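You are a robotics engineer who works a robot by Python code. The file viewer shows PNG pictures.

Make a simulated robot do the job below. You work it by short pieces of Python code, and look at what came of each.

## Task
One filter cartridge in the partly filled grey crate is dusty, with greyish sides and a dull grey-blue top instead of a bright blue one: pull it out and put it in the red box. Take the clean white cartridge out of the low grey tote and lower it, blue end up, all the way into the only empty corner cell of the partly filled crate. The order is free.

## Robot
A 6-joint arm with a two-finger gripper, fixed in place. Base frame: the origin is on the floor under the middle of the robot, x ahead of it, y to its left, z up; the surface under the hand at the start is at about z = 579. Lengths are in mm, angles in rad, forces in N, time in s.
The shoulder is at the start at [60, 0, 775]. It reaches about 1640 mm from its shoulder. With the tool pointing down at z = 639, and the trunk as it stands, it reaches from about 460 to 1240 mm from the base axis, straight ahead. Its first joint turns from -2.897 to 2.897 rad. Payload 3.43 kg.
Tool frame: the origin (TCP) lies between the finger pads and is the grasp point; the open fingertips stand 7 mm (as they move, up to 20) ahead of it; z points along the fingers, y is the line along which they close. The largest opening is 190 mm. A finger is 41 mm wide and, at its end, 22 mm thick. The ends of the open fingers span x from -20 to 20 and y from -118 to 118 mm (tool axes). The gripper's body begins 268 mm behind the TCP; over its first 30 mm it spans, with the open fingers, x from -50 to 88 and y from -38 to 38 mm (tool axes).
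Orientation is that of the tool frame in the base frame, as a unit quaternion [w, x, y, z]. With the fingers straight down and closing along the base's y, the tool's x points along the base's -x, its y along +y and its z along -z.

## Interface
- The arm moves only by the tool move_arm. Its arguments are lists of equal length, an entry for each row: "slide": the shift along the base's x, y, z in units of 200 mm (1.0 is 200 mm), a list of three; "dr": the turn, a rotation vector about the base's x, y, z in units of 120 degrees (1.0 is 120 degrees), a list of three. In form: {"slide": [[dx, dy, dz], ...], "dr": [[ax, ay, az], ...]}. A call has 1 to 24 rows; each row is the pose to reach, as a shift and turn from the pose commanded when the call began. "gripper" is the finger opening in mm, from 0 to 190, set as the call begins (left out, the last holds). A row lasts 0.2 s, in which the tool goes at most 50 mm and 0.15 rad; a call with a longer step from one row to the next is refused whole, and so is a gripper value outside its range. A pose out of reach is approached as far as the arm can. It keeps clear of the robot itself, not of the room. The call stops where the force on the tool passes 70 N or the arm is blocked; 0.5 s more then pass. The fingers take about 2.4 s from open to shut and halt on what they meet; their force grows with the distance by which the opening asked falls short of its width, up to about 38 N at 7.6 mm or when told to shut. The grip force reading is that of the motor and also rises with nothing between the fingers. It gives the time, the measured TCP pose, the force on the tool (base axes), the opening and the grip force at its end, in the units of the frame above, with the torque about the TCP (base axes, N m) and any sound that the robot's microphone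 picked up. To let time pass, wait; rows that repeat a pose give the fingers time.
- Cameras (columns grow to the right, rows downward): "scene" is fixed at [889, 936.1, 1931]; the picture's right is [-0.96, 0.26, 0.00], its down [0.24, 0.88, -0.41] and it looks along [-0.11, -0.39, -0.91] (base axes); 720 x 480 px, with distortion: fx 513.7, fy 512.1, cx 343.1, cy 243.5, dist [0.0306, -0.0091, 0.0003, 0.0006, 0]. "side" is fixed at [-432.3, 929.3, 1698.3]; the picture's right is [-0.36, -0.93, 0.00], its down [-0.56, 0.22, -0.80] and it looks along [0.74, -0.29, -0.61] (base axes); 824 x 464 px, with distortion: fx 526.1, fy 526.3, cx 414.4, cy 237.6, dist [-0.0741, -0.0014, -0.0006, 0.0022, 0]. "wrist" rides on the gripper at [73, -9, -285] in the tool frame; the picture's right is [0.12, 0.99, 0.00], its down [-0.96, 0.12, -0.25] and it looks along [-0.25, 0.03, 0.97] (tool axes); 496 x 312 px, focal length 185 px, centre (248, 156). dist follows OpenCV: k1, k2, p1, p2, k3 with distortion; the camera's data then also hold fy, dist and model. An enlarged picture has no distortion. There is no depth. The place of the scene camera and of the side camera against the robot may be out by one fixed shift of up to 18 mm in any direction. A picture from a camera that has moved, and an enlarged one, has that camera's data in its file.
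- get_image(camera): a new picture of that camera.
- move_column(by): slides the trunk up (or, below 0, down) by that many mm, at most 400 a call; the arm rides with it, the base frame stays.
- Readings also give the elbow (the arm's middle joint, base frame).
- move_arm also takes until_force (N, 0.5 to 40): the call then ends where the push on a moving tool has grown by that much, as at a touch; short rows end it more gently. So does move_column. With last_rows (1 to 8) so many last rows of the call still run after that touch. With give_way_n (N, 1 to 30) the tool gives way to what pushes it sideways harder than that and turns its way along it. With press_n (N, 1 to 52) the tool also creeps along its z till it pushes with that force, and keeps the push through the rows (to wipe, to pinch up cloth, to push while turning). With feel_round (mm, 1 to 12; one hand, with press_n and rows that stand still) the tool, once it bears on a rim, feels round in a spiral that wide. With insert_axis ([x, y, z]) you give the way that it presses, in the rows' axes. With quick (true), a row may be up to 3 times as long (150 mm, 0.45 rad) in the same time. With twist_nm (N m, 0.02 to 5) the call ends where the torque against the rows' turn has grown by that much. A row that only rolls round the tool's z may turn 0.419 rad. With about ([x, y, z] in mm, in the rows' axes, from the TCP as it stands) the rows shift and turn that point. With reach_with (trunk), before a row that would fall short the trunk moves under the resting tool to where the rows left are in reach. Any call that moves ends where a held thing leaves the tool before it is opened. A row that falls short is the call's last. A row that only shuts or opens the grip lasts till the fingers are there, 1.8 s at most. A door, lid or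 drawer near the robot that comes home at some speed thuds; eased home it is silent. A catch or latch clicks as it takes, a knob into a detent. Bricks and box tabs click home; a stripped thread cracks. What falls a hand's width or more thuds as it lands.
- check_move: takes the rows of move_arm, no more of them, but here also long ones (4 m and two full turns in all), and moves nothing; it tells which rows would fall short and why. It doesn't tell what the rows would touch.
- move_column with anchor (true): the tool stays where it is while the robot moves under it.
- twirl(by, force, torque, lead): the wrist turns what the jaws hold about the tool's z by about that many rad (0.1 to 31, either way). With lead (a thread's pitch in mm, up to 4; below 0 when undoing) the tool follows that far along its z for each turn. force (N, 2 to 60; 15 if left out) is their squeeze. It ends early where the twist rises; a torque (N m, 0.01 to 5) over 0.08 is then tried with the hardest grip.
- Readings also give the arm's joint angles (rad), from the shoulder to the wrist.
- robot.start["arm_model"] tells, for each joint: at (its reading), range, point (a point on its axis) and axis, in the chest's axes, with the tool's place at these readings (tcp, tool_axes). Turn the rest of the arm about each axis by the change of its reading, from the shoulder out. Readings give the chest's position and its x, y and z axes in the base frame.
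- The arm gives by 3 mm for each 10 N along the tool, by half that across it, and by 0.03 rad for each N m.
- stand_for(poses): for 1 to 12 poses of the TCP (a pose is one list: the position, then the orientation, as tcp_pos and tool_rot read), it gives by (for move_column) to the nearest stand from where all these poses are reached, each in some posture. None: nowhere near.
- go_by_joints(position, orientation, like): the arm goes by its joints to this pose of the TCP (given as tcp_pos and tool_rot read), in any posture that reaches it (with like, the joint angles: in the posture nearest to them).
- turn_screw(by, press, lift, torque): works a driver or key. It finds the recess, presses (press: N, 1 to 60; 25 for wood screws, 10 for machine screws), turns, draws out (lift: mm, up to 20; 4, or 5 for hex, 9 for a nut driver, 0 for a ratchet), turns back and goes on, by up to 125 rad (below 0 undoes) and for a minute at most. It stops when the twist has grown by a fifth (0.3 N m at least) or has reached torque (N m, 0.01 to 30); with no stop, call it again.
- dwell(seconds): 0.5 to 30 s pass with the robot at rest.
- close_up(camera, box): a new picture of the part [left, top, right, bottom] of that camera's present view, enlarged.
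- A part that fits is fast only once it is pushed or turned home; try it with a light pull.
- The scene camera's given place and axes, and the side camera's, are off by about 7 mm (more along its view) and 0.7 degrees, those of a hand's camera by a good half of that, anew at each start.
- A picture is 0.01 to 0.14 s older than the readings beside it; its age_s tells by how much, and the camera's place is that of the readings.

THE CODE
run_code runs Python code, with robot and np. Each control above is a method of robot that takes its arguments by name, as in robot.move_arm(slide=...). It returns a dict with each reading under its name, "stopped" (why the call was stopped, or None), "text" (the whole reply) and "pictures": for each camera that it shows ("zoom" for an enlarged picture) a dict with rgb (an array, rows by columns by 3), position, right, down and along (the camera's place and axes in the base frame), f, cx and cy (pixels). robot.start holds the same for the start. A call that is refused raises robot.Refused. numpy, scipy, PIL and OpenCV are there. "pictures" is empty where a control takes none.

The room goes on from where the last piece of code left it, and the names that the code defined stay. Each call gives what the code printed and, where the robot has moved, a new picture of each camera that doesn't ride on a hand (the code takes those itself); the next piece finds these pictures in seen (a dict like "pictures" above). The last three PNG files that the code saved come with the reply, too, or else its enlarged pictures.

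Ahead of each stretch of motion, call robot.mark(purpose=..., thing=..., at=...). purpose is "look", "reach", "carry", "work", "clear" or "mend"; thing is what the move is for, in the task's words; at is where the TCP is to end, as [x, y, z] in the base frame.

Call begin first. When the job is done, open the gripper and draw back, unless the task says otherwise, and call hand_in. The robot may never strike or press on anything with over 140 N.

Request:
begin()

```text
The code runs in /workdir/runs/start0.
clock: 0.0
tcp_pos: [918.3, 57.8, 1078.6]
tool_rot: [0.0, 0.0, 1.0, 0.0]
force: [-0.2, 0.1, -0.4]
wrist_torque: [0.0, -0.01, -0.02]
width: 189.7
finger_force: 0.1
joint angles: [-0.065, 0.459, 0.0, 0.995, 0.0, 1.686, 0.065]
elbow: [415.2, 22.9, 1384.4]
trunk travel left (down, up): [-150.0, 90.0]
chest position: [1.0, 0.3, 774.7]
chest axes: [[1.0, 0.0004, -0.0001], [-0.0004, 1.0, -0.0001], [0.0001, 0.0001, 1.0]]
at 0 s; pictures: scene, side
```

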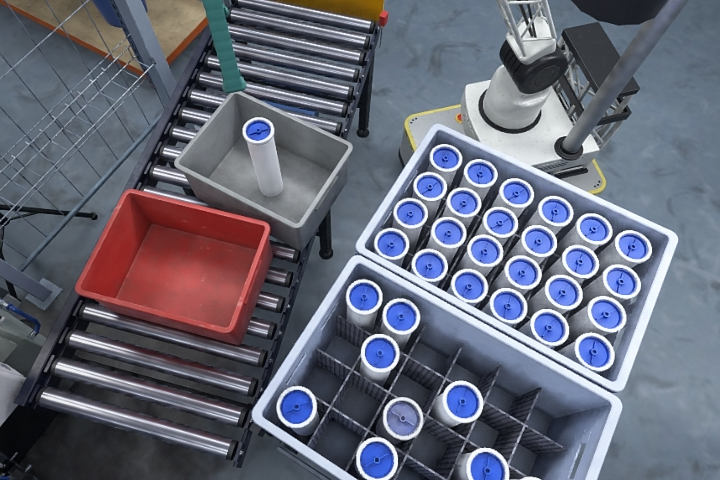

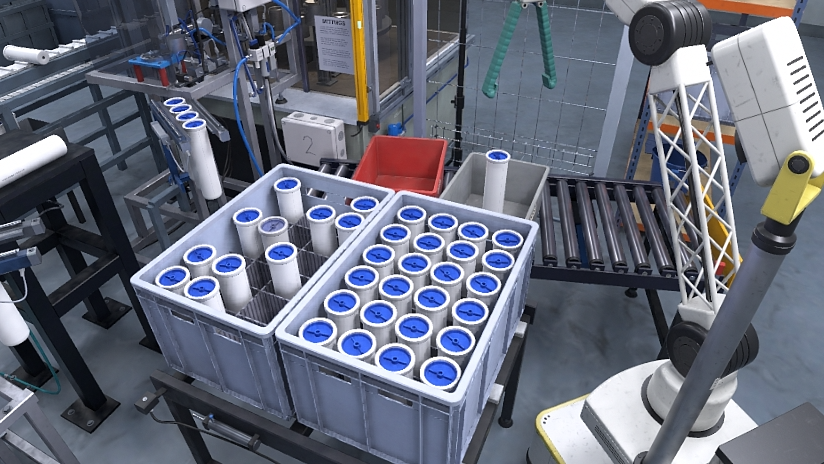

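```python
from PIL import Image
import cv2
print(robot.start.keys())
print(robot.start['arm_model'])
for k,p in robot.start['pictures'].items():
    print(k,{a:b for a,b in p.items() if a!='rgb'})
r=robot.get_image(camera='wrist')
w0=r['pictures']['wrist']
print({a:b for a,b in w0.items() if a!='rgb'})
Image.fromarray(w0['rgb']).resize((992,624),Image.LANCZOS).save('w.png')
for k,p in robot.start['pictures'].items():
    im=Image.fromarray(p['rgb']); im.resize((im.width*2,im.height*2),Image.LANCZOS).save(k+'.png')
```

```text
dict_keys(['stopped', 'text', 'clock', 'tcp_pos', 'tool_rot', 'force', 'wrist_torque', 'width', 'finger_force', 'joint angles', 'elbow', 'trunk travel left (down, up)', 'chest position', 'chest axes', 'pictures', 'arm_model'])
{'at': [-0.06528, 0.45955, 0.0, 0.99571, 0.0, 1.68616, 0.06493], 'range': [[-2.86234, 2.86234], [-1.46608, 2.05949], [0.0, 0.0], [0.03491, 2.56563], [-2.86234, 2.86234], [-2.00713, 2.00713], [-3.00197, 3.00197]], 'point': [[59.9, 0.0, -214.3], [59.9, -0.1, 0.1], [153.9, 6.1, 190.4], [415.6, 23.2, 613.2], [572.7, 33.4, 679.4], [918.0, 56.0, 719.6], [918.1, 56.1, 649.6]], 'axis': [[0.0001, 0.0001, -1.0], [-0.0653, 0.9979, 0.0001], [0.0, 0.0, 0.0], [-0.0653, 0.9979, 0.0001], [0.9912, 0.0649, 0.1153], [-0.0653, 0.9979, 0.0], [0.0002, 0.0, -1.0]], 'slides': [False, False, False, False, False, False, False], 'tcp': [918.1, 56.1, 304.6], 'tool_axes': [[-1.0, -0.0003, -0.0002], [-0.0003, 1.0, 0.0], [0.0002, 0.0, -1.0]]}
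scene {'position': array([ 889. ,  936.1, 1931. ]), 'right': array([-0.9649,  0.2626,  0.    ]), 'down': array([ 0.2397,  0.8808, -0.4082]), 'along': array([-0.1072, -0.3939, -0.9129]), 'f': 513.7, 'cx': 343.1, 'cy': 243.5, 'fy': 512.1, 'dist': array([ 0.0306, -0.0091,  0.0003,  0.0006,  0.    ]), 'model': 'radial', 'age_s': 0.042}
wrist {'position': array([ 845.4,   46.8, 1364.6]), 'right': array([-0.1207,  0.9927, -0.0012]), 'down': array([0.9616, 0.1172, 0.2479]), 'along': array([ 0.2463,  0.0288, -0.9688]), 'f': 184.9, 'cx': 248.0, 'cy': 156.0, 'age_s': 0.032}
side {'position': array([-432.3,  929.3, 1698.3]), 'right': array([-0.3635, -0.9316,  0.    ]), 'down': array([-0.5644,  0.2202, -0.7956]), 'along': array([ 0.7412, -0.2892, -0.6058]), 'f': 526.1, 'cx': 414.4, 'cy': 237.6, 'fy': 526.3, 'dist': array([-0.0741, -0.0014, -0.0006,  0.0022,  0.    ]), 'model': 'radial', 'age_s': 0.03}
{'position': array([ 845.4,   46.8, 1364.6]), 'right': array([-0.1207,  0.9927, -0.0012]), 'down': array([0.9616, 0.1172, 0.2479]), 'along': array([ 0.2463,  0.0288, -0.9688]), 'f': 184.9, 'cx': 248.0, 'cy': 156.0, 'age_s': 0.032}
at 0 s; pictures: scene.png, wrist.png, side.png
```

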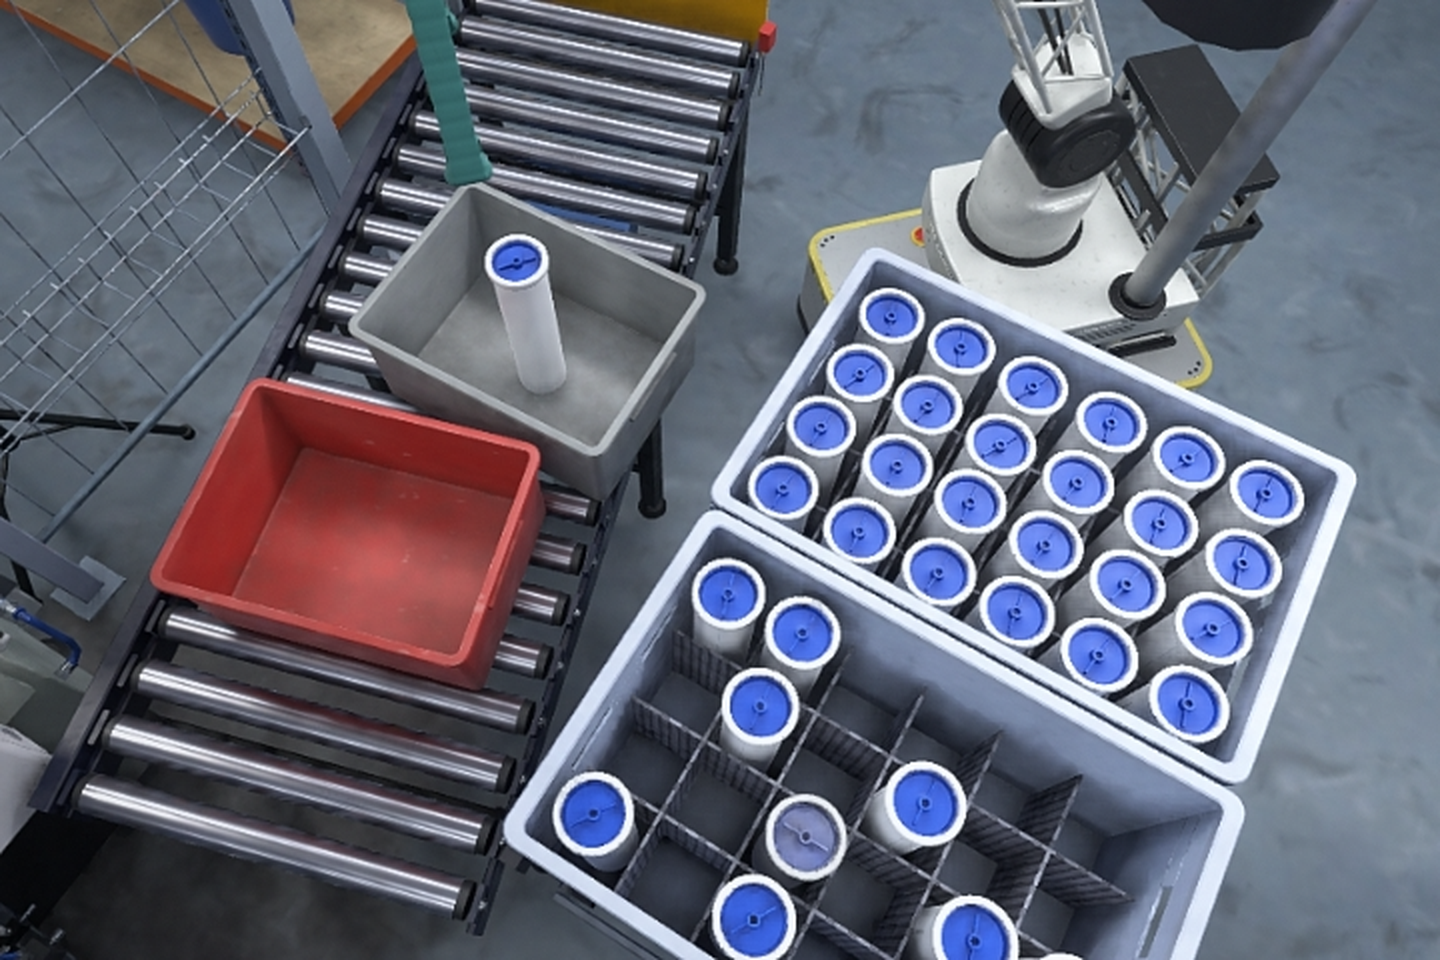

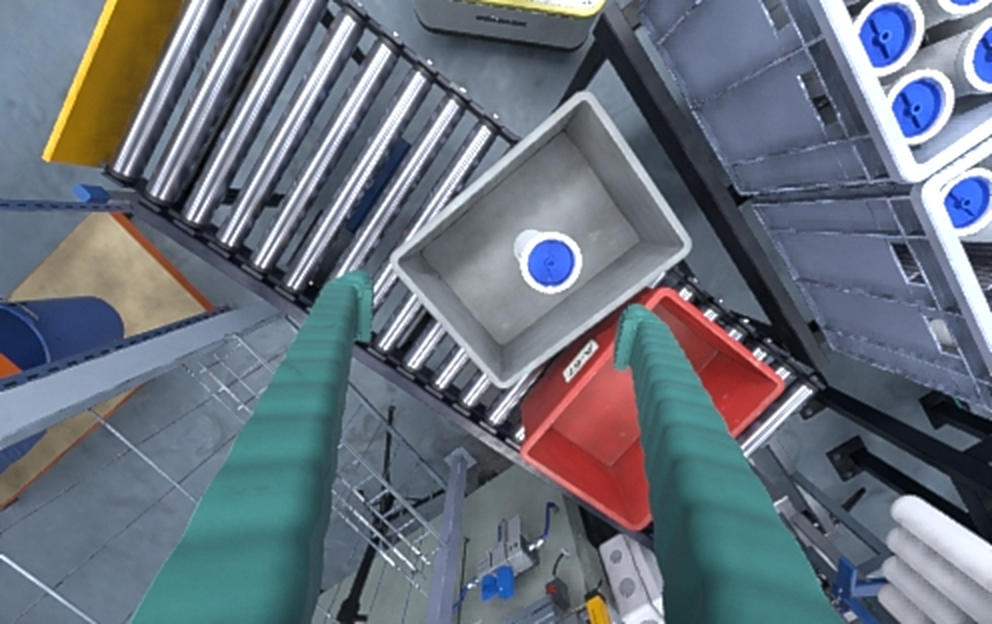

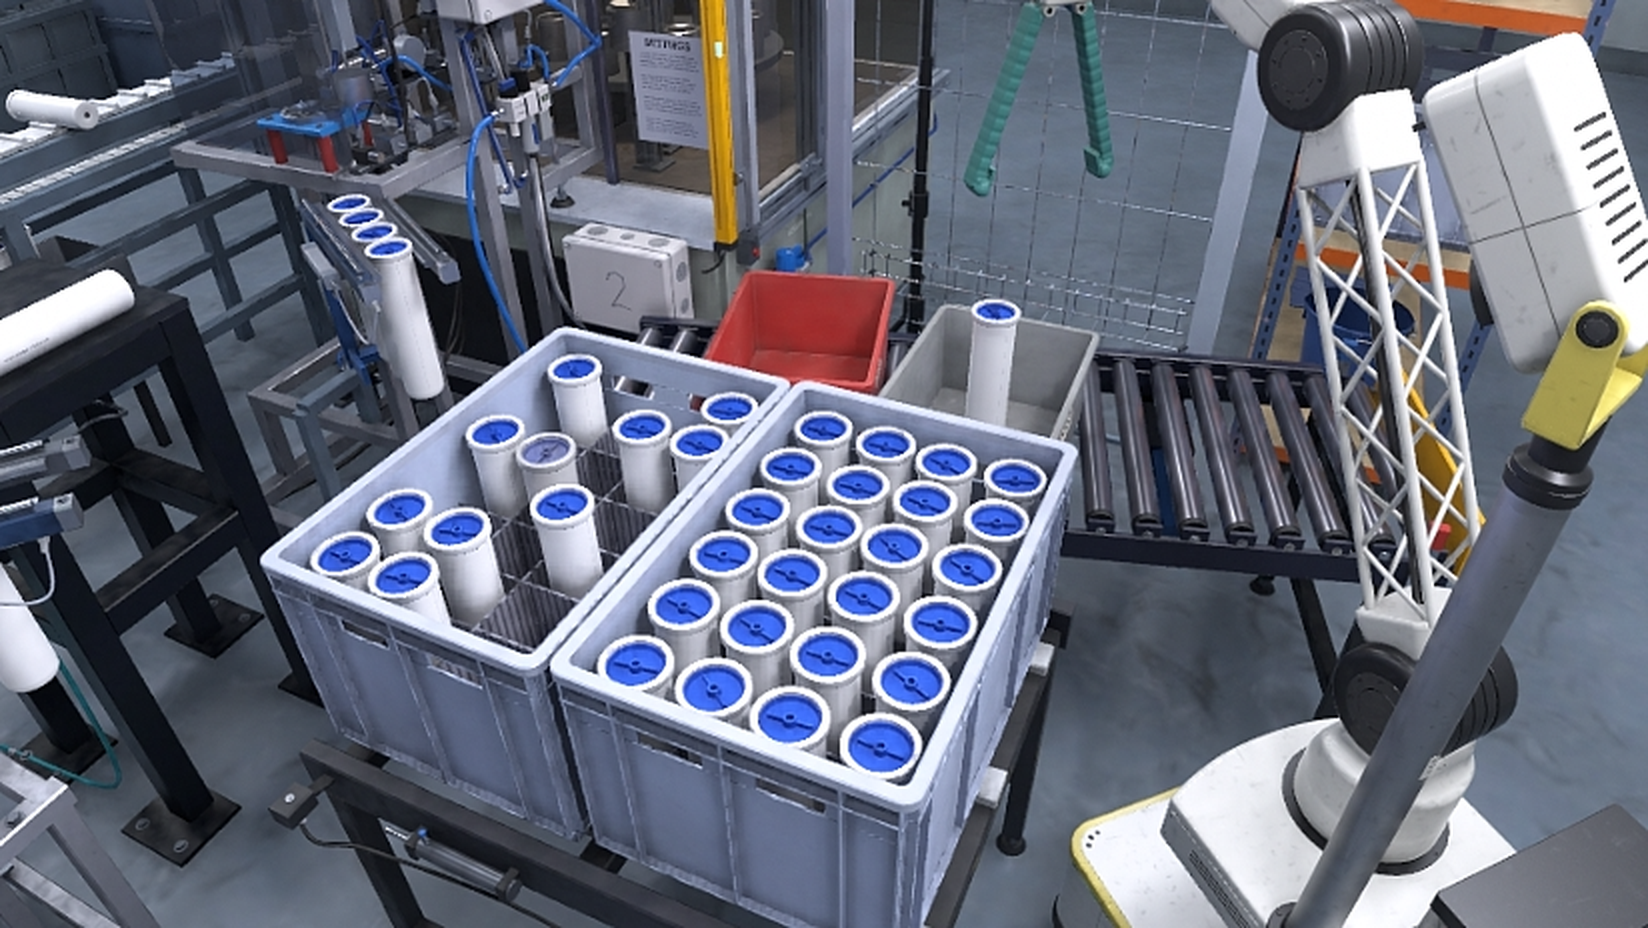

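```python
Z={}
def zoom(name,cam,box):
    r=robot.close_up(camera=cam,box=box)
    p=r['pictures']['zoom']; Z[name]=p
    Image.fromarray(p['rgb']).save(name+'.png')
    print(name,p['rgb'].shape,{a:b for a,b in p.items() if a!='rgb'})
    return p
zoom('sc_a','scene',[240,240,600,480])
zoom('si_a','side',[120,150,440,350])
zoom('sc_b','scene',[450,340,660,480])
```

```text
sc_a (482, 720, 3) {'position': array([ 889. ,  936.1, 1931. ]), 'right': array([-0.9649,  0.2626,  0.    ]), 'down': array([ 0.2397,  0.8808, -0.4082]), 'along': array([-0.1072, -0.3939, -0.9129]), 'f': 1033.3, 'cx': 207.1, 'cy': 7.5, 'age_s': 0.042}
si_a (460, 824, 3) {'position': array([-432.3,  929.3, 1698.3]), 'right': array([-0.3635, -0.9316,  0.    ]), 'down': array([-0.5644,  0.2202, -0.7956]), 'along': array([ 0.7412, -0.2892, -0.6058]), 'f': 1173.1, 'cx': 722.7, 'cy': 200.8, 'age_s': 0.03}
sc_b (482, 720, 3) {'position': array([ 889. ,  936.1, 1931. ]), 'right': array([-0.9649,  0.2626,  0.    ]), 'down': array([ 0.2397,  0.8808, -0.4082]), 'along': array([-0.1072, -0.3939, -0.9129]), 'f': 1772.0, 'cx': -363.0, 'cy': -330.0, 'age_s': 0.042}
at 0 s; pictures: sc_a.png, si_a.png, sc_b.png
```

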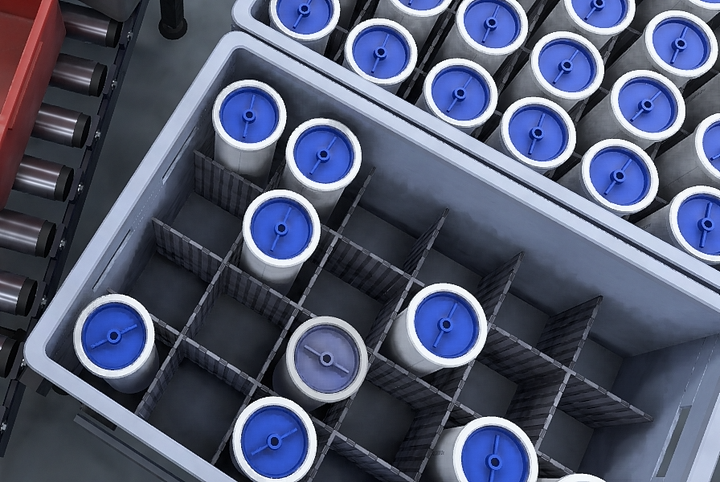

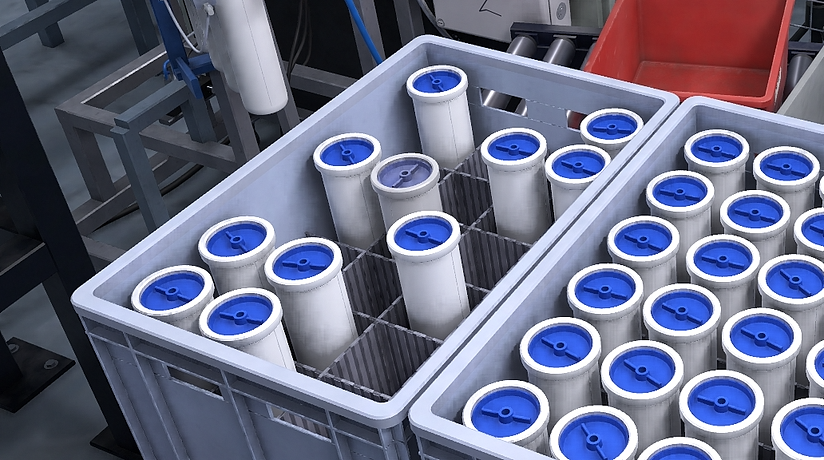

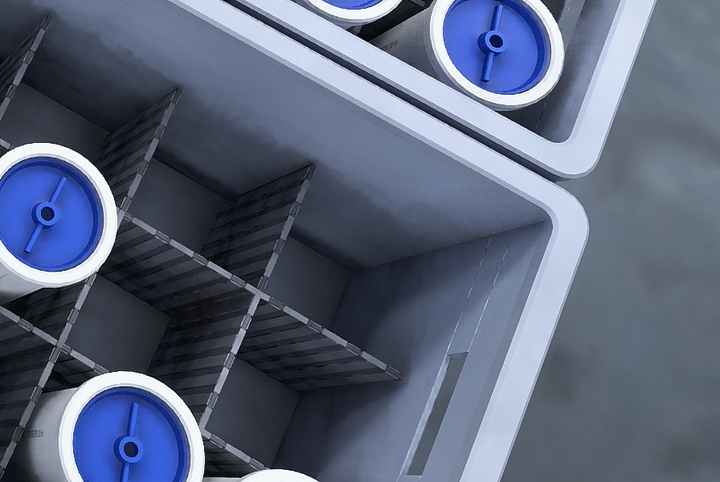

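```python
S=robot.start['pictures']
def ray(p,uv):
    u,v=uv
    if 'dist' in p and p.get('dist') is not None:
        K=np.array([[p['f'],0,p['cx']],[0,p.get('fy',p['f']),p['cy']],[0,0,1]])
        x,y=cv2.undistortPoints(np.array([[[u,v]]],float),K,np.array(p['dist']))[0,0]
    else:
        x=(u-p['cx'])/p['f']; y=(v-p['cy'])/p['f']
    d=x*p['right']+y*p['down']+p['along']
    return np.array(p['position'],float),d/np.linalg.norm(d)
def proj(p,X):
    X=np.atleast_2d(X)-p['position']
    R=np.array([p['right'],p['down'],p['along']])
    c=X@R.T
    x=c[:,0]/c[:,2]; y=c[:,1]/c[:,2]
    if 'dist' in p and p.get('dist') is not None:
        k1,k2,p1,p2,k3=p['dist']; r2=x*x+y*y
        s=1+k1*r2+k2*r2**2+k3*r2**3
        x,y=x*s+2*p1*x*y+p2*(r2+2*x*x), y*s+p1*(r2+2*y*y)+2*p2*x*y
    return np.stack([p['f']*x+p['cx'],p.get('fy',p['f'])*y+p['cy']],1)
def tri(*obs):
    A=np.zeros((3,3));b=np.zeros(3);rs=[]
    for p,uv in obs:
        o,d=ray(p,uv);M=np.eye(3)-np.outer(d,d);A+=M;b+=M@o;rs.append((o,M))
    X=np.linalg.solve(A,b)
    return X.round(1),[round(float(np.linalg.norm(M@(X-o))),1) for o,M in rs]
def onz(p,uv,z):
    o,d=ray(p,uv); return o+d*(z-o[2])/d[2]
a,b=Z['sc_a'],Z['si_a']
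for n,u,v in [('c00',(248,114),(611,124)),('c10',(324,155),(578,161)),('c11',(281,227),(514,145)),('c03',(114,335),(437,80)),('dusty',(326,358),(405,173)),('c23',(274,440),(347,151)),('c31',(446,324),(423,233)),('c42',(495,461),(303,261))]:
    print(n,tri((a,u),(b,v)))
sc,si=S['scene'],S['side']
print('clean',tri((sc,(258.3,130)),(si,(497.6,155.7))),tri((sc,(258.3,130)),(w0,(275,131))),tri((si,(497.6,155.7)),(w0,(275,131))))
for n,u,v in [('crate00',(356,256),(394,190)),('crate50',(621,400),(269,333)),('crate03',(253,417),(283,164)),('red a',(128,190),(447,140)),('red b',(76,291),(375,136)),('red c',(269,224),(437,196)),('tote a',(236,92),(549,166)),('tote b',(175,164),(472,153))]:
    print(n,tri((sc,u),(si,v)))
zoom('sc_c','scene',[60,70,380,350])
zoom('si_c','side',[340,110,570,240])
zoom('w_c','wrist',[180,35,410,275])
```

```text
c00 (array([757.1, 615.5, 887.8]), [0.8, 0.8])
c10 (array([693.3, 677.6, 888.6]), [2.5, 2.5])
c11 (array([758. , 738.7, 886.3]), [0.9, 0.9])
c03 (array([944.9, 797.4, 885.7]), [0.1, 0.1])
dusty (array([752.5, 871.1, 883. ]), [0.3, 0.3])
c23 (array([822. , 928.6, 884.4]), [0.4, 0.4])
c31 (array([629.8, 871.4, 883.9]), [0.7, 0.7])
c42 (array([629.2, 999.2, 883.4]), [0.1, 0.1])
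clean (array([887.4, 123.8, 874.3]), [0.4, 0.4]) (array([890.5, 124.2, 875. ]), [3.1, 3.1]) (array([892.6, 122.7, 872.4]), [2.1, 2.1])
crate00 (array([750.5, 531. , 914.7]), [2.1, 2.1])
crate50 (array([345.3, 944.9, 908.1]), [3.7, 3.7])
crate03 (array([1027.6,  794.6,  907.7]), [2.5, 2.5])
red a (array([1251.9,  136.3,  761.7]), [0.4, 0.4])
red b (array([1399.8,  382.4,  755.8]), [0.7, 0.7])
red c (array([919.1, 321.3, 745.7]), [0.2, 0.2])
tote a (array([ 921.8, -110.3,  767.1]), [4.7, 4.7])
tote b (array([1123.7,   89.8,  760.9]), [1.4, 1.4])
sc_c (482, 720, 3) {'position': array([ 889. ,  936.1, 1931. ]), 'right': array([-0.9649,  0.2626,  0.    ]), 'down': array([ 0.2397,  0.8808, -0.4082]), 'along': array([-0.1072, -0.3939, -0.9129]), 'f': 884.4, 'cx': 570.1, 'cy': 298.5, 'age_s': 0.042}
si_c (460, 824, 3) {'position': array([-432.3,  929.3, 1698.3]), 'right': array([-0.3635, -0.9316,  0.    ]), 'down': array([-0.5644,  0.2202, -0.7956]), 'along': array([ 0.7412, -0.2892, -0.6058]), 'f': 1845.0, 'cx': 268.2, 'cy': 451.3, 'age_s': 0.03}
w_c (312, 496, 3) {'position': array([ 845.4,   46.8, 1364.6]), 'right': array([-0.1207,  0.9927, -0.0012]), 'down': array([0.9616, 0.1172, 0.2479]), 'along': array([ 0.2463,  0.0288, -0.9688]), 'f': 240.4, 'cx': 186.9, 'cy': 157.3, 'age_s': 0.032}
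at 0 s; pictures: sc_c.png, si_c.png, w_c.png
```

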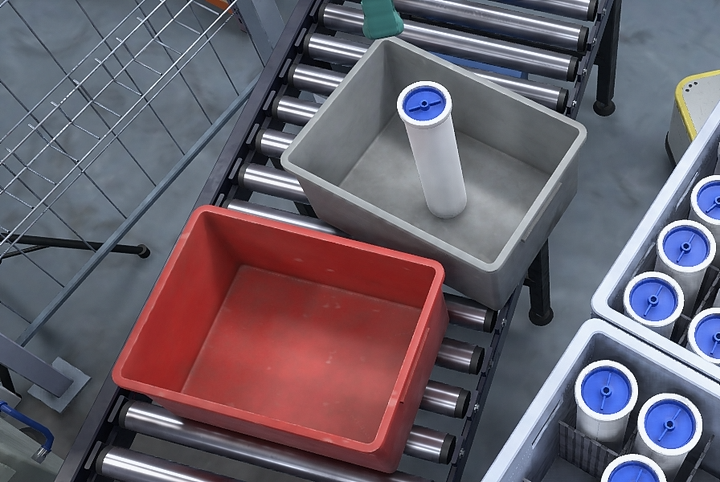

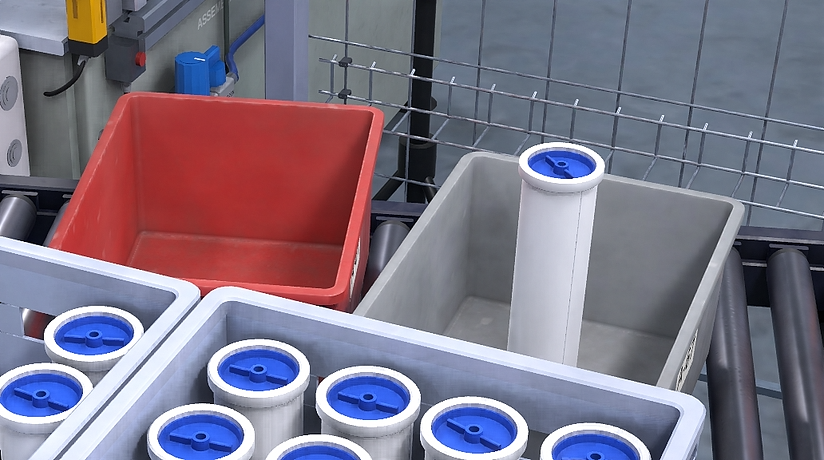

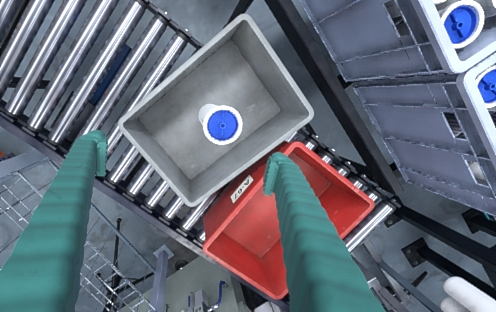

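```python
zoom('si_f','side',[440,0,620,105])
zoom('sc_f','scene',[170,0,320,100])
zoom('w_f','wrist',[150,100,350,220])
```

```text
si_f (460, 824, 3) {'position': array([-432.3,  929.3, 1698.3]), 'right': array([-0.3635, -0.9316,  0.    ]), 'down': array([-0.5644,  0.2202, -0.7956]), 'along': array([ 0.7412, -0.2892, -0.6058]), 'f': 2188.9, 'cx': -79.4, 'cy': 1013.6, 'age_s': 0.03}
sc_f (482, 720, 3) {'position': array([ 889. ,  936.1, 1931. ]), 'right': array([-0.9649,  0.2626,  0.    ]), 'down': array([ 0.2397,  0.8808, -0.4082]), 'along': array([-0.1072, -0.3939, -0.9129]), 'f': 2477.0, 'cx': 831.0, 'cy': 1171.8, 'age_s': 0.042}
w_f (312, 496, 3) {'position': array([ 845.4,   46.8, 1364.6]), 'right': array([-0.1207,  0.9927, -0.0012]), 'down': array([0.9616, 0.1172, 0.2479]), 'along': array([ 0.2463,  0.0288, -0.9688]), 'f': 458.5, 'cx': 243.0, 'cy': 146.1, 'age_s': 0.032}
at 0 s; pictures: si_f.png, sc_f.png, w_f.png
```

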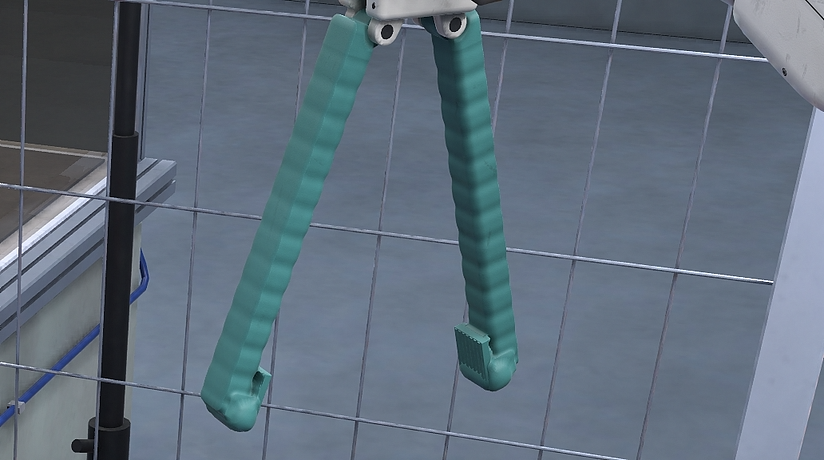

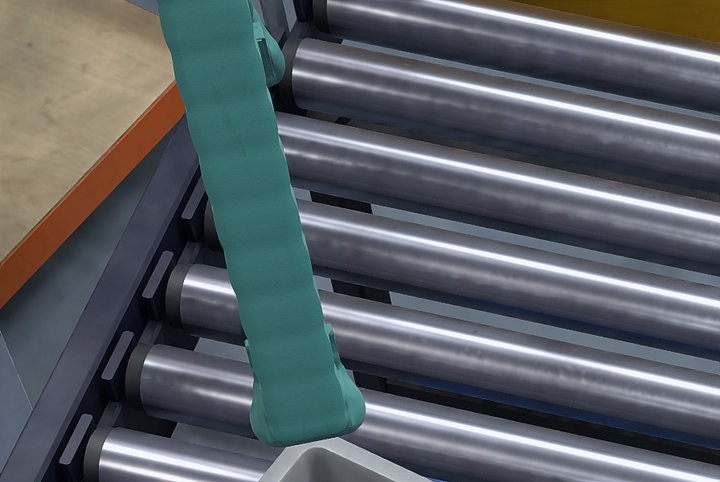

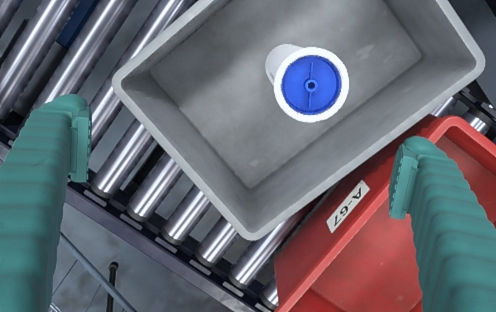

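```python
zoom('si_k','side',[190,250,330,350])
zoom('sc_k','scene',[505,375,630,458])
zoom('sc_cl','scene',[200,112,330,200])
```

```text
si_k (460, 824, 3) {'position': array([-432.3,  929.3, 1698.3]), 'right': array([-0.3635, -0.9316,  0.    ]), 'down': array([-0.5644,  0.2202, -0.7956]), 'along': array([ 0.7412, -0.2892, -0.6058]), 'f': 2364.5, 'cx': 1117.2, 'cy': -55.8, 'age_s': 0.03}
sc_k (482, 720, 3) {'position': array([ 889. ,  936.1, 1931. ]), 'right': array([-0.9649,  0.2626,  0.    ]), 'down': array([ 0.2397,  0.8808, -0.4082]), 'along': array([-0.1072, -0.3939, -0.9129]), 'f': 2987.4, 'cx': -931.7, 'cy': -758.8, 'age_s': 0.042}
sc_cl (482, 720, 3) {'position': array([ 889. ,  936.1, 1931. ]), 'right': array([-0.9649,  0.2626,  0.    ]), 'down': array([ 0.2397,  0.8808, -0.4082]), 'along': array([-0.1072, -0.3939, -0.9129]), 'f': 2811.3, 'cx': 786.4, 'cy': 720.4, 'age_s': 0.042}
at 0 s; pictures: si_k.png, sc_k.png, sc_cl.png
```

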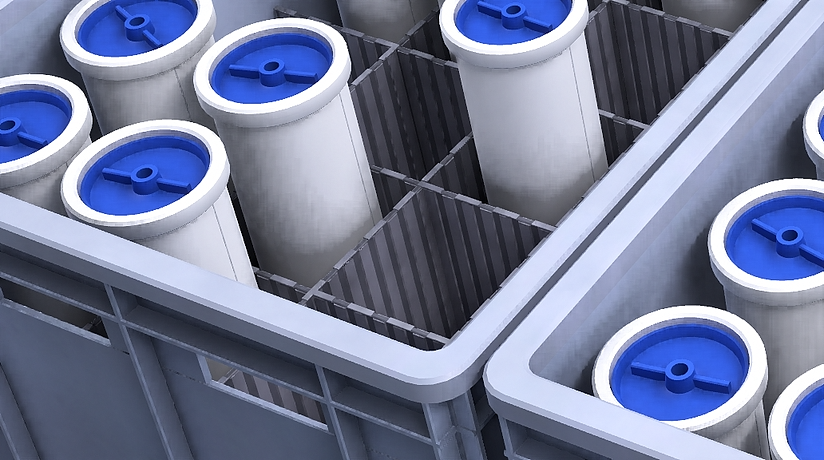

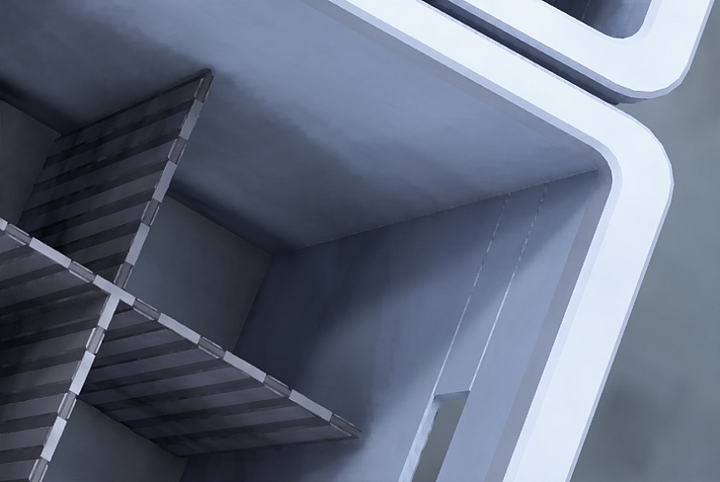

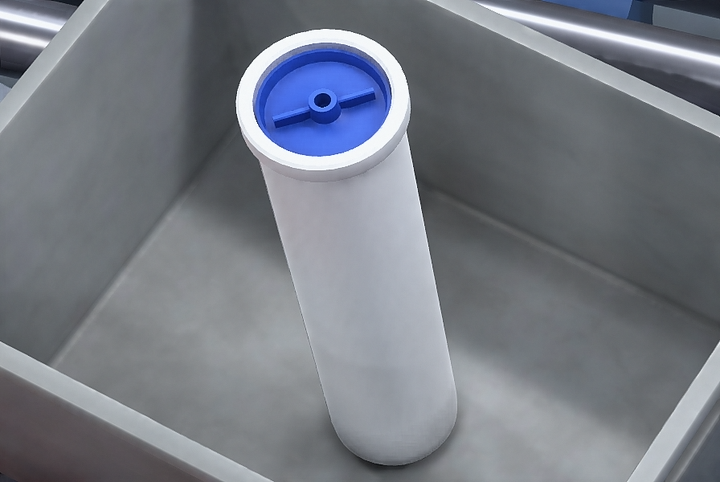

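```python
from scipy import ndimage as ndi
from scipy.optimize import least_squares
def bluemask(rgb):
    f=rgb.astype(float)
    return (f[...,2]-f[...,0])/(f[...,2]+f[...,0]+20)
def disc(p,X,thr=0.22):
    # boundary points of the blue disc near X
    uv=proj(p,X)[0]
    m=ndi.binary_fill_holes(ndi.binary_closing(bluemask(p['rgb'])>thr,iterations=1))
    L,n=ndi.label(m)
    u,v=int(round(uv[0])),int(round(uv[1]))
    if not(0<=v<L.shape[0] and 0<=u<L.shape[1]) or L[v,u]==0: return None
    c=max(cv2.findContours((L==L[v,u]).astype(np.uint8),cv2.RETR_EXTERNAL,cv2.CHAIN_APPROX_NONE)[0],key=len)[:,0,:].astype(float)
    return c
def circ(P):
    f=lambda q:np.hypot(P[:,0]-q[0],P[:,1]-q[1])-q[2]
    r=least_squares(f,[*P[:,:2].mean(0),30],loss='cauchy',f_scale=0.5)
    return r.x,np.std(f(r.x))
def discfit(p,X,thr=0.22):
    c=disc(p,X,thr)
    if c is None: return None
    P=np.array([onz(p,q,X[2]) for q in c])
    q,s=circ(P)
    return proj(p,[q[0],q[1],X[2]])[0],q,s
def zoomat(cam,X,hw):
    p=S[cam]; u,v=proj(p,X)[0]; H,W=p['rgb'].shape[:2]; hh=hw*H/W
    u=min(max(u,hw),W-hw); v=min(max(v,hh),H-hh)
    return robot.close_up(camera=cam,box=[int(u-hw),int(v-hh),int(u+hw),int(v+hh)])['pictures']['zoom']
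approx={'c00':(757,615,888),'c10':(693,677,888),'c11':(758,739,886),'c03':(945,797,886),'c23':(822,929,884),'c31':(630,871,884),'c42':(629,999,883),'clean':(887,124,874)}
# full crate
for n,u,v in [('f00',(445.5,157.5),(507,239)),('f03',(391.5,244.5),(411.5,213.5)),('f50',(632.5,246.5),(440,373)),('f53',(594,351.5),(318,331.5)),('f21',(500,222),(447,273)),('f32',(522,273),(395.5,286.5))]:
    approx[n]=tri((sc,u),(si,v))[0]
OBS={}
for n,X in approx.items():
    X=np.array(X,float)
    p1=zoomat('scene',X,62);p2=zoomat('side',X,70)
    for it in range(2):
        d1=discfit(p1,X);d2=discfit(p2,X)
        X,e=tri((p1,d1[0]),(p2,d2[0]))
    OBS[n]=(p1,d1[0],p2,d2[0],X)
    print(n,X,e,d1[1].round(1),round(d1[2],2),d2[1].round(1),round(d2[2],2))
X=np.array([752.5,871,884])
for nm,cam,hw in [('sc_d','scene',62),('si_d','side',70)]:
    Z[nm]=zoomat(cam,X,hw);Image.fromarray(Z[nm]['rgb']).save(nm+'.png')
```

```text
c00 [755.7 615.  884.6] [1.0, 1.0] [755.8 616.   31.4] 0.13 [756.  614.   28.7] 1.2
c10 [692.6 676.4 884.1] [1.2, 1.2] [692.7 677.7  31.4] 0.14 [692.9 675.2  29. ] 1.14
c11 [757.6 739.2 883.8] [0.6, 0.6] [757.6 739.8  31.5] 0.12 [757.7 738.6  28.8] 1.13
c03 [945.6 797.6 882.9] [0.3, 0.3] [945.6 797.3  31.5] 0.13 [945.4 797.9  28. ] 1.36
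c23 [821.8 929.1 882.6] [0.0, 0.0] [821.8 929.2  31.5] 0.1 [821.7 929.1  28.6] 1.27
c31 [629.4 871.5 883.1] [1.0, 1.0] [629.4 872.5  31.4] 0.19 [629.4 870.6  29.2] 1.1
c42 [629.1 999.5 882.3] [0.2, 0.2] [629.1 999.8  31.2] 5.03 [629.1 999.3  29.3] 1.12
clean [887.8 122.9 872.7] [1.2, 1.2] [887.9 124.3  30.4] 0.44 [888.7 121.3  27.6] 1.37
f00 [467.9 327.3 885.4] [3.6, 3.6] [469.  331.4  30.6] 0.56 [469.6 322.8  29.3] 0.99
f03 [662.1 512.  885. ] [1.7, 1.7] [662.4 513.8  31.3] 0.42 [662.9 510.1  28.9] 1.16
f50 [148.  653.7 882.5] [4.4, 4.4] [149.  658.2  31. ] 0.76 [148.6 649.   31.7] 0.96
f53 [337.7 847.1 881.9] [2.5, 2.5] [337.8 849.7  31. ] 0.39 [337.8 844.6  30.3] 0.89
f21 [407.  522.6 884.4] [3.2, 3.2] [407.8 526.   31.2] 0.55 [408.  519.   29.8] 0.97
f32 [406.9 649.2 883.8] [2.8, 2.8] [407.4 652.1  31.3] 0.41 [407.5 646.3  30. ] 0.92
at 0 s; pictures: sc_d.png, si_d.png
```

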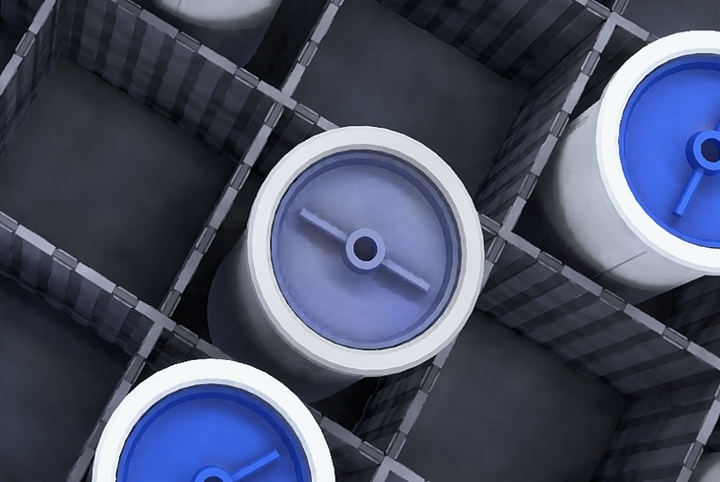

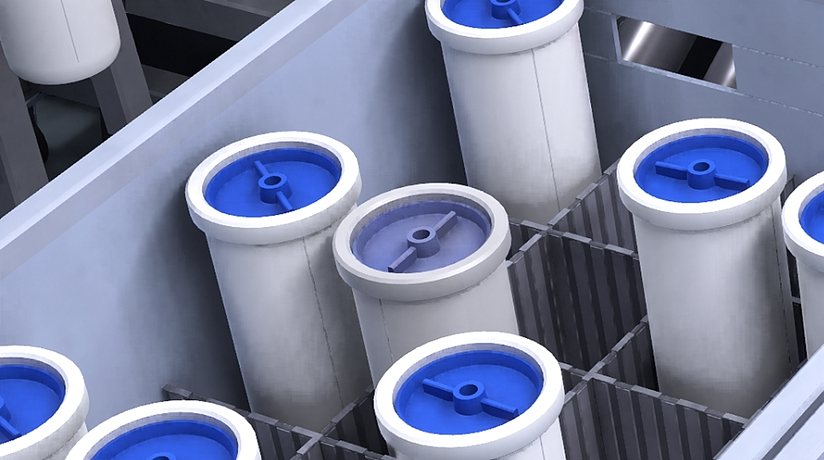

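```python
k1,k2=Z['sc_k'],Z['si_k']
print('cross 5/1',tri((k1,(116,291)),(k2,(313,291))))
print('cross 4/1',tri((Z['sc_b'],(123,212)),(k2,(421,184))))
print('dusty hub',tri((Z['sc_d'],(365.5,247.5)),(Z['si_d'],(422,235))))
print('c31 hub',tri((Z['sc_d'],(713,149)),(Z['si_d'],(468,389.5))))
# crate axes
P={n:OBS[n][4] for n in OBS}
ea=(P['f53']-P['f03'])[:2];print(np.degrees(np.arctan2(ea[1],ea[0])),np.linalg.norm(ea)/5)
for z in (900,905,910,915):
    print(z)
    print(' sc inner long',[onz(k1,q,z).round(1) for q in [(349,0),(590,135)]],'short',[onz(k1,q,z).round(1) for q in [(621,192),(514,481)]])
    print(' si inner long',[onz(k2,q,z).round(1) for q in [(449,343),(765,0)]],'short',[onz(k2,q,z).round(1) for q in [(0,192),(415,349)]])
for z in (735,740,745,750):
    print(z,[onz(k1,q,z).round(1) for q in [(116,291),(210,71),(359,433)]])
for z in (590,600,610):
    print(z,[onz(k1,q,z).round(1) for q in [(273,255),(168,195),(235,350)]])
# clean
c=Z['sc_cl']
pts=[(236,100),(322,29),(409,100),(322,170),(262,50),(384,50)]
for z in (873,878):
    print(circ(np.array([onz(c,q,z) for q in pts])))
pts=[(332,420),(345,447),(365,460),(392,465),(420,458),(445,440),(457,415)]
for z in (575,580,585,590,600):
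    print(z,circ(np.array([onz(c,q,z) for q in pts])))
print(tri((c,(322.5,100)),(Z['si_c'],(561,163)),),tri((c,(322.5,100)),(Z['w_f'],(311,85.5))))
```

```text
cross 5/1 (array([510. , 972.8, 828.4]), [28.7, 28.7])
cross 4/1 (array([571.2, 909.6, 829.5]), [29.2, 29.2])
dusty hub (array([751.7, 871.2, 883.2]), [0.5, 0.5])
c31 hub (array([629.2, 871.6, 883.9]), [0.9, 0.9])
134.07049119543123 93.27965909028613
900
 sc inner long [array([422.5, 877.7, 900. ]), array([364.1, 939.5, 900. ])] short [array([362.6, 958.8, 900. ]), array([ 436.8, 1030.1,  900. ])]
 si inner long [array([375.4, 941.4, 900. ]), array([567.2, 743.7, 900. ])] short [array([ 556.7, 1130.9,  900. ]), array([377.3, 956.4, 900. ])]
905
 sc inner long [array([424.8, 878. , 905. ]), array([366.6, 939.5, 905. ])] short [array([365.2, 958.6, 905. ]), array([ 439. , 1029.7,  905. ])]
 si inner long [array([370.4, 941.3, 905. ]), array([561. , 744.8, 905. ])] short [array([ 550.5, 1129.6,  905. ]), array([372.2, 956.2, 905. ])]
910
 sc inner long [array([427. , 878.2, 910. ]), array([369.2, 939.4, 910. ])] short [array([367.7, 958.5, 910. ]), array([ 441.2, 1029.2,  910. ])]
 si inner long [array([365.3, 941.2, 910. ]), array([554.7, 746. , 910. ])] short [array([ 544.3, 1128.4,  910. ]), array([367.2, 956. , 910. ])]
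915
 sc inner long [array([429.3, 878.5, 915. ]), array([371.7, 939.4, 915. ])] short [array([370.3, 958.4, 915. ]), array([ 443.4, 1028.8,  915. ])]
 si inner long [array([360.3, 941.2, 915. ]), array([548.5, 747.2, 915. ])] short [array([ 538.1, 1127.1,  915. ]), array([362.1, 955.9, 915. ])]
735 [array([479.9, 944.8, 735. ]), array([411.9, 879.1, 735. ]), array([ 412.6, 1015. ,  735. ])]
740 [array([481.6, 944.8, 740. ]), array([413.9, 879.4, 740. ]), array([ 414.6, 1014.6,  740. ])]
745 [array([483.3, 944.8, 745. ]), array([415.9, 879.6, 745. ]), array([ 416.6, 1014.3,  745. ])]
750 [array([485. , 944.7, 750. ]), array([417.9, 879.8, 750. ]), array([ 418.6, 1014. ,  750. ])]
590 [array([359.8, 950. , 590. ]), array([393. , 915.5, 590. ]), array([391.3, 980.9, 590. ])]
600 [array([363.7, 949.9, 600. ]), array([396.7, 915.7, 600. ]), array([395. , 980.6, 600. ])]
610 [array([367.6, 949.8, 610. ]), array([400.4, 915.8, 610. ]), array([398.7, 980.2, 610. ])]
(array([887.85722567, 123.15178642,  39.41851648]), np.float64(0.636859541935607))
(array([887.86392587, 126.99344151,  39.23213054]), np.float64(0.6334618923631332))
575 (array([890.3518789 , 111.21527623,  35.01412919]), np.float64(0.19345254577154933))
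580 (array([890.34691279, 114.2564885 ,  34.88512612]), np.float64(0.19272263667228323))
585 (array([890.34194655, 117.29770417,  34.75612203]), np.float64(0.19199297596793582))
590 (array([890.33698013, 120.33892318,  34.62711696]), np.float64(0.1912635613761425))
600 (array([890.32704688, 126.42137131,  34.36910385]), np.float64(0.1898054620608416))
(array([887.8, 123.7, 874.2]), [1.0, 1.0]) (array([891.3, 125.5, 875.8]), [3.5, 3.5])
at 0 s; pictures: none, as the robot has not moved
```

```python
print(tri((Z['sc_b'],(60,343)),(k2,(421,184))))
print(tri((Z['sc_d'],(160,320)),(Z['si_d'],(548,230))))
def ortho(p,z,c,e1,e2,w,h,s):
    u,v=np.meshgrid((np.arange(int(w*s))/s-w/2),(np.arange(int(h*s))/s-h/2))
    X=np.array([c[0],c[1],z])+u[...,None]*e1+v[...,None]*e2
    uv=proj(p,X.reshape(-1,3)).reshape(*u.shape,2).astype(np.float32)
    return cv2.remap(p['rgb'],uv[...,0],uv[...,1],cv2.INTER_CUBIC)
th=np.radians(134.0)
eA=np.array([np.cos(th),np.sin(th),0]); eB=np.array([np.sin(th),-np.cos(th),0])
print(eA,eB)
cr=onz(k1,(116,291),745)
def ab(X): return np.round([(X-cr)@eA,(X-cr)@eB],1)
for n in P: print(n,ab(P[n]))
print('dusty',ab(np.array([751.7,871.2,883])))
for q in [(349,0),(590,135),(621,192),(514,481)]: print('rim',ab(onz(k1,q,908)))
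for q in [(210,71),(359,433),(35,478),(5,227)]: print('div',ab(onz(k1,q,745)))
for q in [(123,212),(60,343),(180,89),(49,16)]: print('div',ab(onz(Z['sc_b'],q,745)))
for q in [(160,320),(283,98),(503,231),(385,463),(614,14)]: print('div',ab(onz(Z['sc_d'],q,745)))
print('floor',ab(onz(k1,(273,255),603)))
for n,u,v in [('red a',(196,205),(384,107)),('red b',(110,381),(121,92)),('red c',(446,262),(347,293)),('red floor b',(181,391),(140,232)),('red floor a',(240,264),(343,246)),('tote b',(279,160),(468,151)),('tote a',(385,35),(745,198)),('tote floor b',(338,187),(468,297))]:
    print(n,tri((Z['sc_c'],u),(Z['si_c'],v)))
for q in [(196,205),(110,381),(446,262),(379,455)]: print('red rim',onz(Z['sc_c'],q,757).round(0))
for q in [(181,391),(240,264),(421,309)]: print('red floor',onz(Z['sc_c'],q,590).round(0))
```

```text
(array([623.7, 939.4, 781.8]), [0.2, 0.2])
(array([818.5, 840. , 823.8]), [32.2, 32.2])
[-0.69465837  0.7193398   0.        ] [0.7193398  0.69465837 0.        ]
c00 [-426.4  -33.1]
c10 [-338.4  -35.9]
c11 [-338.4   54.5]
c03 [-427.   230.3]
c23 [-246.4  232.6]
c31 [-154.2   54.2]
c42 [-61.9 142.9]
clean [-872.2 -279.9]
f00 [-433.5 -440. ]
f03 [-435.5 -172. ]
f50 [  23.5 -443.4]
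f53 [  30.9 -172.6]
f21 [-250.7 -348.1]
f32 [-159.6 -260.3]
dusty [-239.4  142. ]
rim [ -8.2 -87.4]
rim [ 76.2 -86.5]
rim [ 90.9 -74.3]
rim [90.7 27.9]
div [ -0.1 -93.7]
div [96.3  0.4]
div [-0.3 75.8]
div [-45.1   0.1]
div [-94.2  -1.2]
div [-95.3  91.5]
div [-94.4 -92.6]
div [-190.   -92.4]
div [-286.2  185.4]
div [-285.4   91.4]
div [-190.7   91.7]
div [-191.   186.1]
div [-190.2   -2.1]
floor [ 85.9 -81.6]
red a (array([1260.5,  130.1,  758.6]), [0.2, 0.2])
red b (array([1402.2,  388.4,  760. ]), [3.9, 3.9])
red c (array([912.7, 326.1, 763.7]), [1.4, 1.4])
red floor b (array([1363.1,  374.1,  603.1]), [16.4, 16.4])
red floor a (array([1249.2,  169.9,  601.6]), [11.9, 11.9])
tote b (array([1126.4,   90.2,  764.4]), [3.0, 3.0])
tote a (array([ 922.9, -115. ,  767.5]), [3.9, 3.9])
tote floor b (array([1063.4,   95.6,  632. ]), [20.7, 20.7])
red rim [1261.  129.  757.]
red rim [1404.  383.  757.]
red rim [913. 324. 757.]
red rim [1060.  585.  757.]
red floor [1369.  350.  590.]
red floor [1253.  149.  590.]
red floor [974. 311. 590.]
at 0 s; pictures: none, as the robot has not moved
```

```python
zd=782
print(tri((Z['sc_d'],(283,98)),(Z['si_d'],(548,230))))
print(tri((Z['sc_d'],(503,231)),(Z['si_d'],(588,374))))
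print(tri((Z['sc_b'],(202,432)),(k2,(313,291))))
cr=onz(k1,(116,291),zd);print('cr',cr)
for n in P: print(n,ab(P[n]))
print('dusty',ab(np.array([751.7,871.2,883])))
for q in [(349,0),(590,135),(621,192),(514,481)]: print('rim',ab(onz(k1,q,908)))
for q in [(329,0),(590,148),(609,192),(504,481)]: print('rim low',ab(onz(k1,q,902)))
for q in [(210,71),(359,433),(35,478),(5,227)]: print('div',ab(onz(k1,q,zd)))
for q in [(123,212),(60,343),(180,89),(49,16)]: print('div',ab(onz(Z['sc_b'],q,zd)))
for q in [(160,320),(283,98),(503,231),(385,463),(614,14)]: print('div',ab(onz(Z['sc_d'],q,zd)))
for z in (595,600,605): print('floor',z,ab(onz(k1,(273,255),z)))
for z in (880,890,900): print('corner line',z,ab(onz(k1,(598,169),z)))
for q in [(146,173),(8,125),(137,23),(272,67)]: print('side tops',ab(onz(k2,q,883)))
```

```text
(array([761.5, 814.8, 864.2]), [1.5, 1.5])
(array([694. , 844.4, 826.8]), [31.3, 31.3])
(array([ 559.9, 1006.9,  781.8]), [1.6, 1.6])
cr [495.94015409 944.49359897 782.        ]
c00 [-417.5  -42. ]
c10 [-329.5  -44.8]
c11 [-329.4   45.6]
c03 [-418.   221.4]
c23 [-237.4  223.7]
c31 [-145.2   45.3]
c42 [-52.9 134. ]
clean [-863.2 -288.8]
f00 [-424.5 -448.9]
f03 [-426.5 -180.9]
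f50 [  32.5 -452.3]
f53 [  39.9 -181.5]
f21 [-241.7 -357.1]
f32 [-150.6 -269.2]
dusty [-230.4  133.1]
rim [  0.8 -96.3]
rim [ 85.1 -95.4]
rim [ 99.9 -83.2]
rim [99.7 19. ]
rim low [ -3.4 -95. ]
rim low [ 88.7 -93.6]
rim low [ 98.7 -83.3]
rim low [99.2 19.1]
div [ -0.1 -90.8]
div [93.3  0.4]
div [-0.3 73.4]
div [-43.7   0.1]
div [-91.3  -1.2]
div [-92.3  88.6]
div [-91.4 -89.7]
div [-184.1  -89.5]
div [-277.3  179.6]
div [-276.5   88.6]
div [-184.8   88.8]
div [-185.1  180.3]
div [-184.3   -2. ]
floor 595 [ 97.2 -92.8]
floor 600 [ 95.8 -91.4]
floor 605 [ 94.3 -90. ]
corner line 880 [101.1 -96.3]
corner line 890 [ 97.5 -92.7]
corner line 900 [ 93.9 -89.2]
side tops [ 39.1 134.9]
side tops [ 40.8 225.7]
side tops [-51.4 225. ]
side tops [-52.8 133. ]
at 0 s; pictures: none, as the robot has not moved
```

```python
from scipy.spatial.transform import Rotation as Rot, Slerp
R0=Rot.from_quat([0,1,0,0])
def q2R(q): return Rot.from_quat([q[1],q[2],q[3],q[0]])
def R2q(R): x,y,z,w=R.as_quat(); return [float(w),float(x),float(y),float(z)]
def ori(yaw=0,lean=0,ldir=0):
    # tool z (fingers) leans toward azimuth ldir by lean (deg)
    ax=np.array([np.sin(np.radians(ldir)),-np.cos(np.radians(ldir)),0])
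    return Rot.from_rotvec(ax*np.radians(lean))*Rot.from_euler('z',yaw,degrees=True)*R0
print(ori(0,20,90).apply([0,0,1]))
def pose(p,R): return [float(x) for x in p]+R2q(R)
for nm,ps in [('cell entry',[pose((440,945,1080),ori(2))]),('cell entry hi',[pose((440,945,1120),ori(2))]),('over rim',[pose((440,945,1215),ori(2))]),('over rim lean',[pose((440,880,1215),ori(2,10,70))]),
  ('dusty up 25',[pose((752,871,1215),ori(46,25,46))]),('dusty up 30',[pose((752,871,1215),ori(46,30,46))]),('dusty',[pose((752,871,878),ori(46,28,46))]),('red',[pose((1130,350,870),ori(18,28,18)),pose((1130,350,1100),ori(18,28,18))])]:
    r=robot.stand_for(poses=ps);print(nm,r['text'] if isinstance(r,dict) else r)
print(onz(Z['w_f'],(311,85.5),874))
print('tips',tri((Z['sc_f'],(312,437)),(Z['si_f'],(236,424))))
for s in (1,-1):
    X=np.array([918.3,57.8+s*103,1072]);print(proj(Z['si_f'],X),proj(Z['sc_f'],X),proj(Z['w_f'],X))
```

```text
[ 2.09426937e-17  3.42020143e-01 -9.39692621e-01]
cell entry by: None
cell entry hi by: None
over rim by: None
over rim lean by: None
dusty up 25 by: None
dusty up 30 by: None
dusty by: 0.0
red by: 0.0
[895.01338245 125.42227403 874.        ]
tips (array([ 914.7,  158.7, 1069.2]), [3.3, 3.3])
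[[227.87862762 421.93919977]] [[302.36028667 430.32334885]] [[400.57333854 162.54033946]]
[[469.57031675 383.41262954]] [[224.33597207  96.92027282]] [[ 89.88410742 125.81684173]]
at 0 s; pictures: scene, side
```

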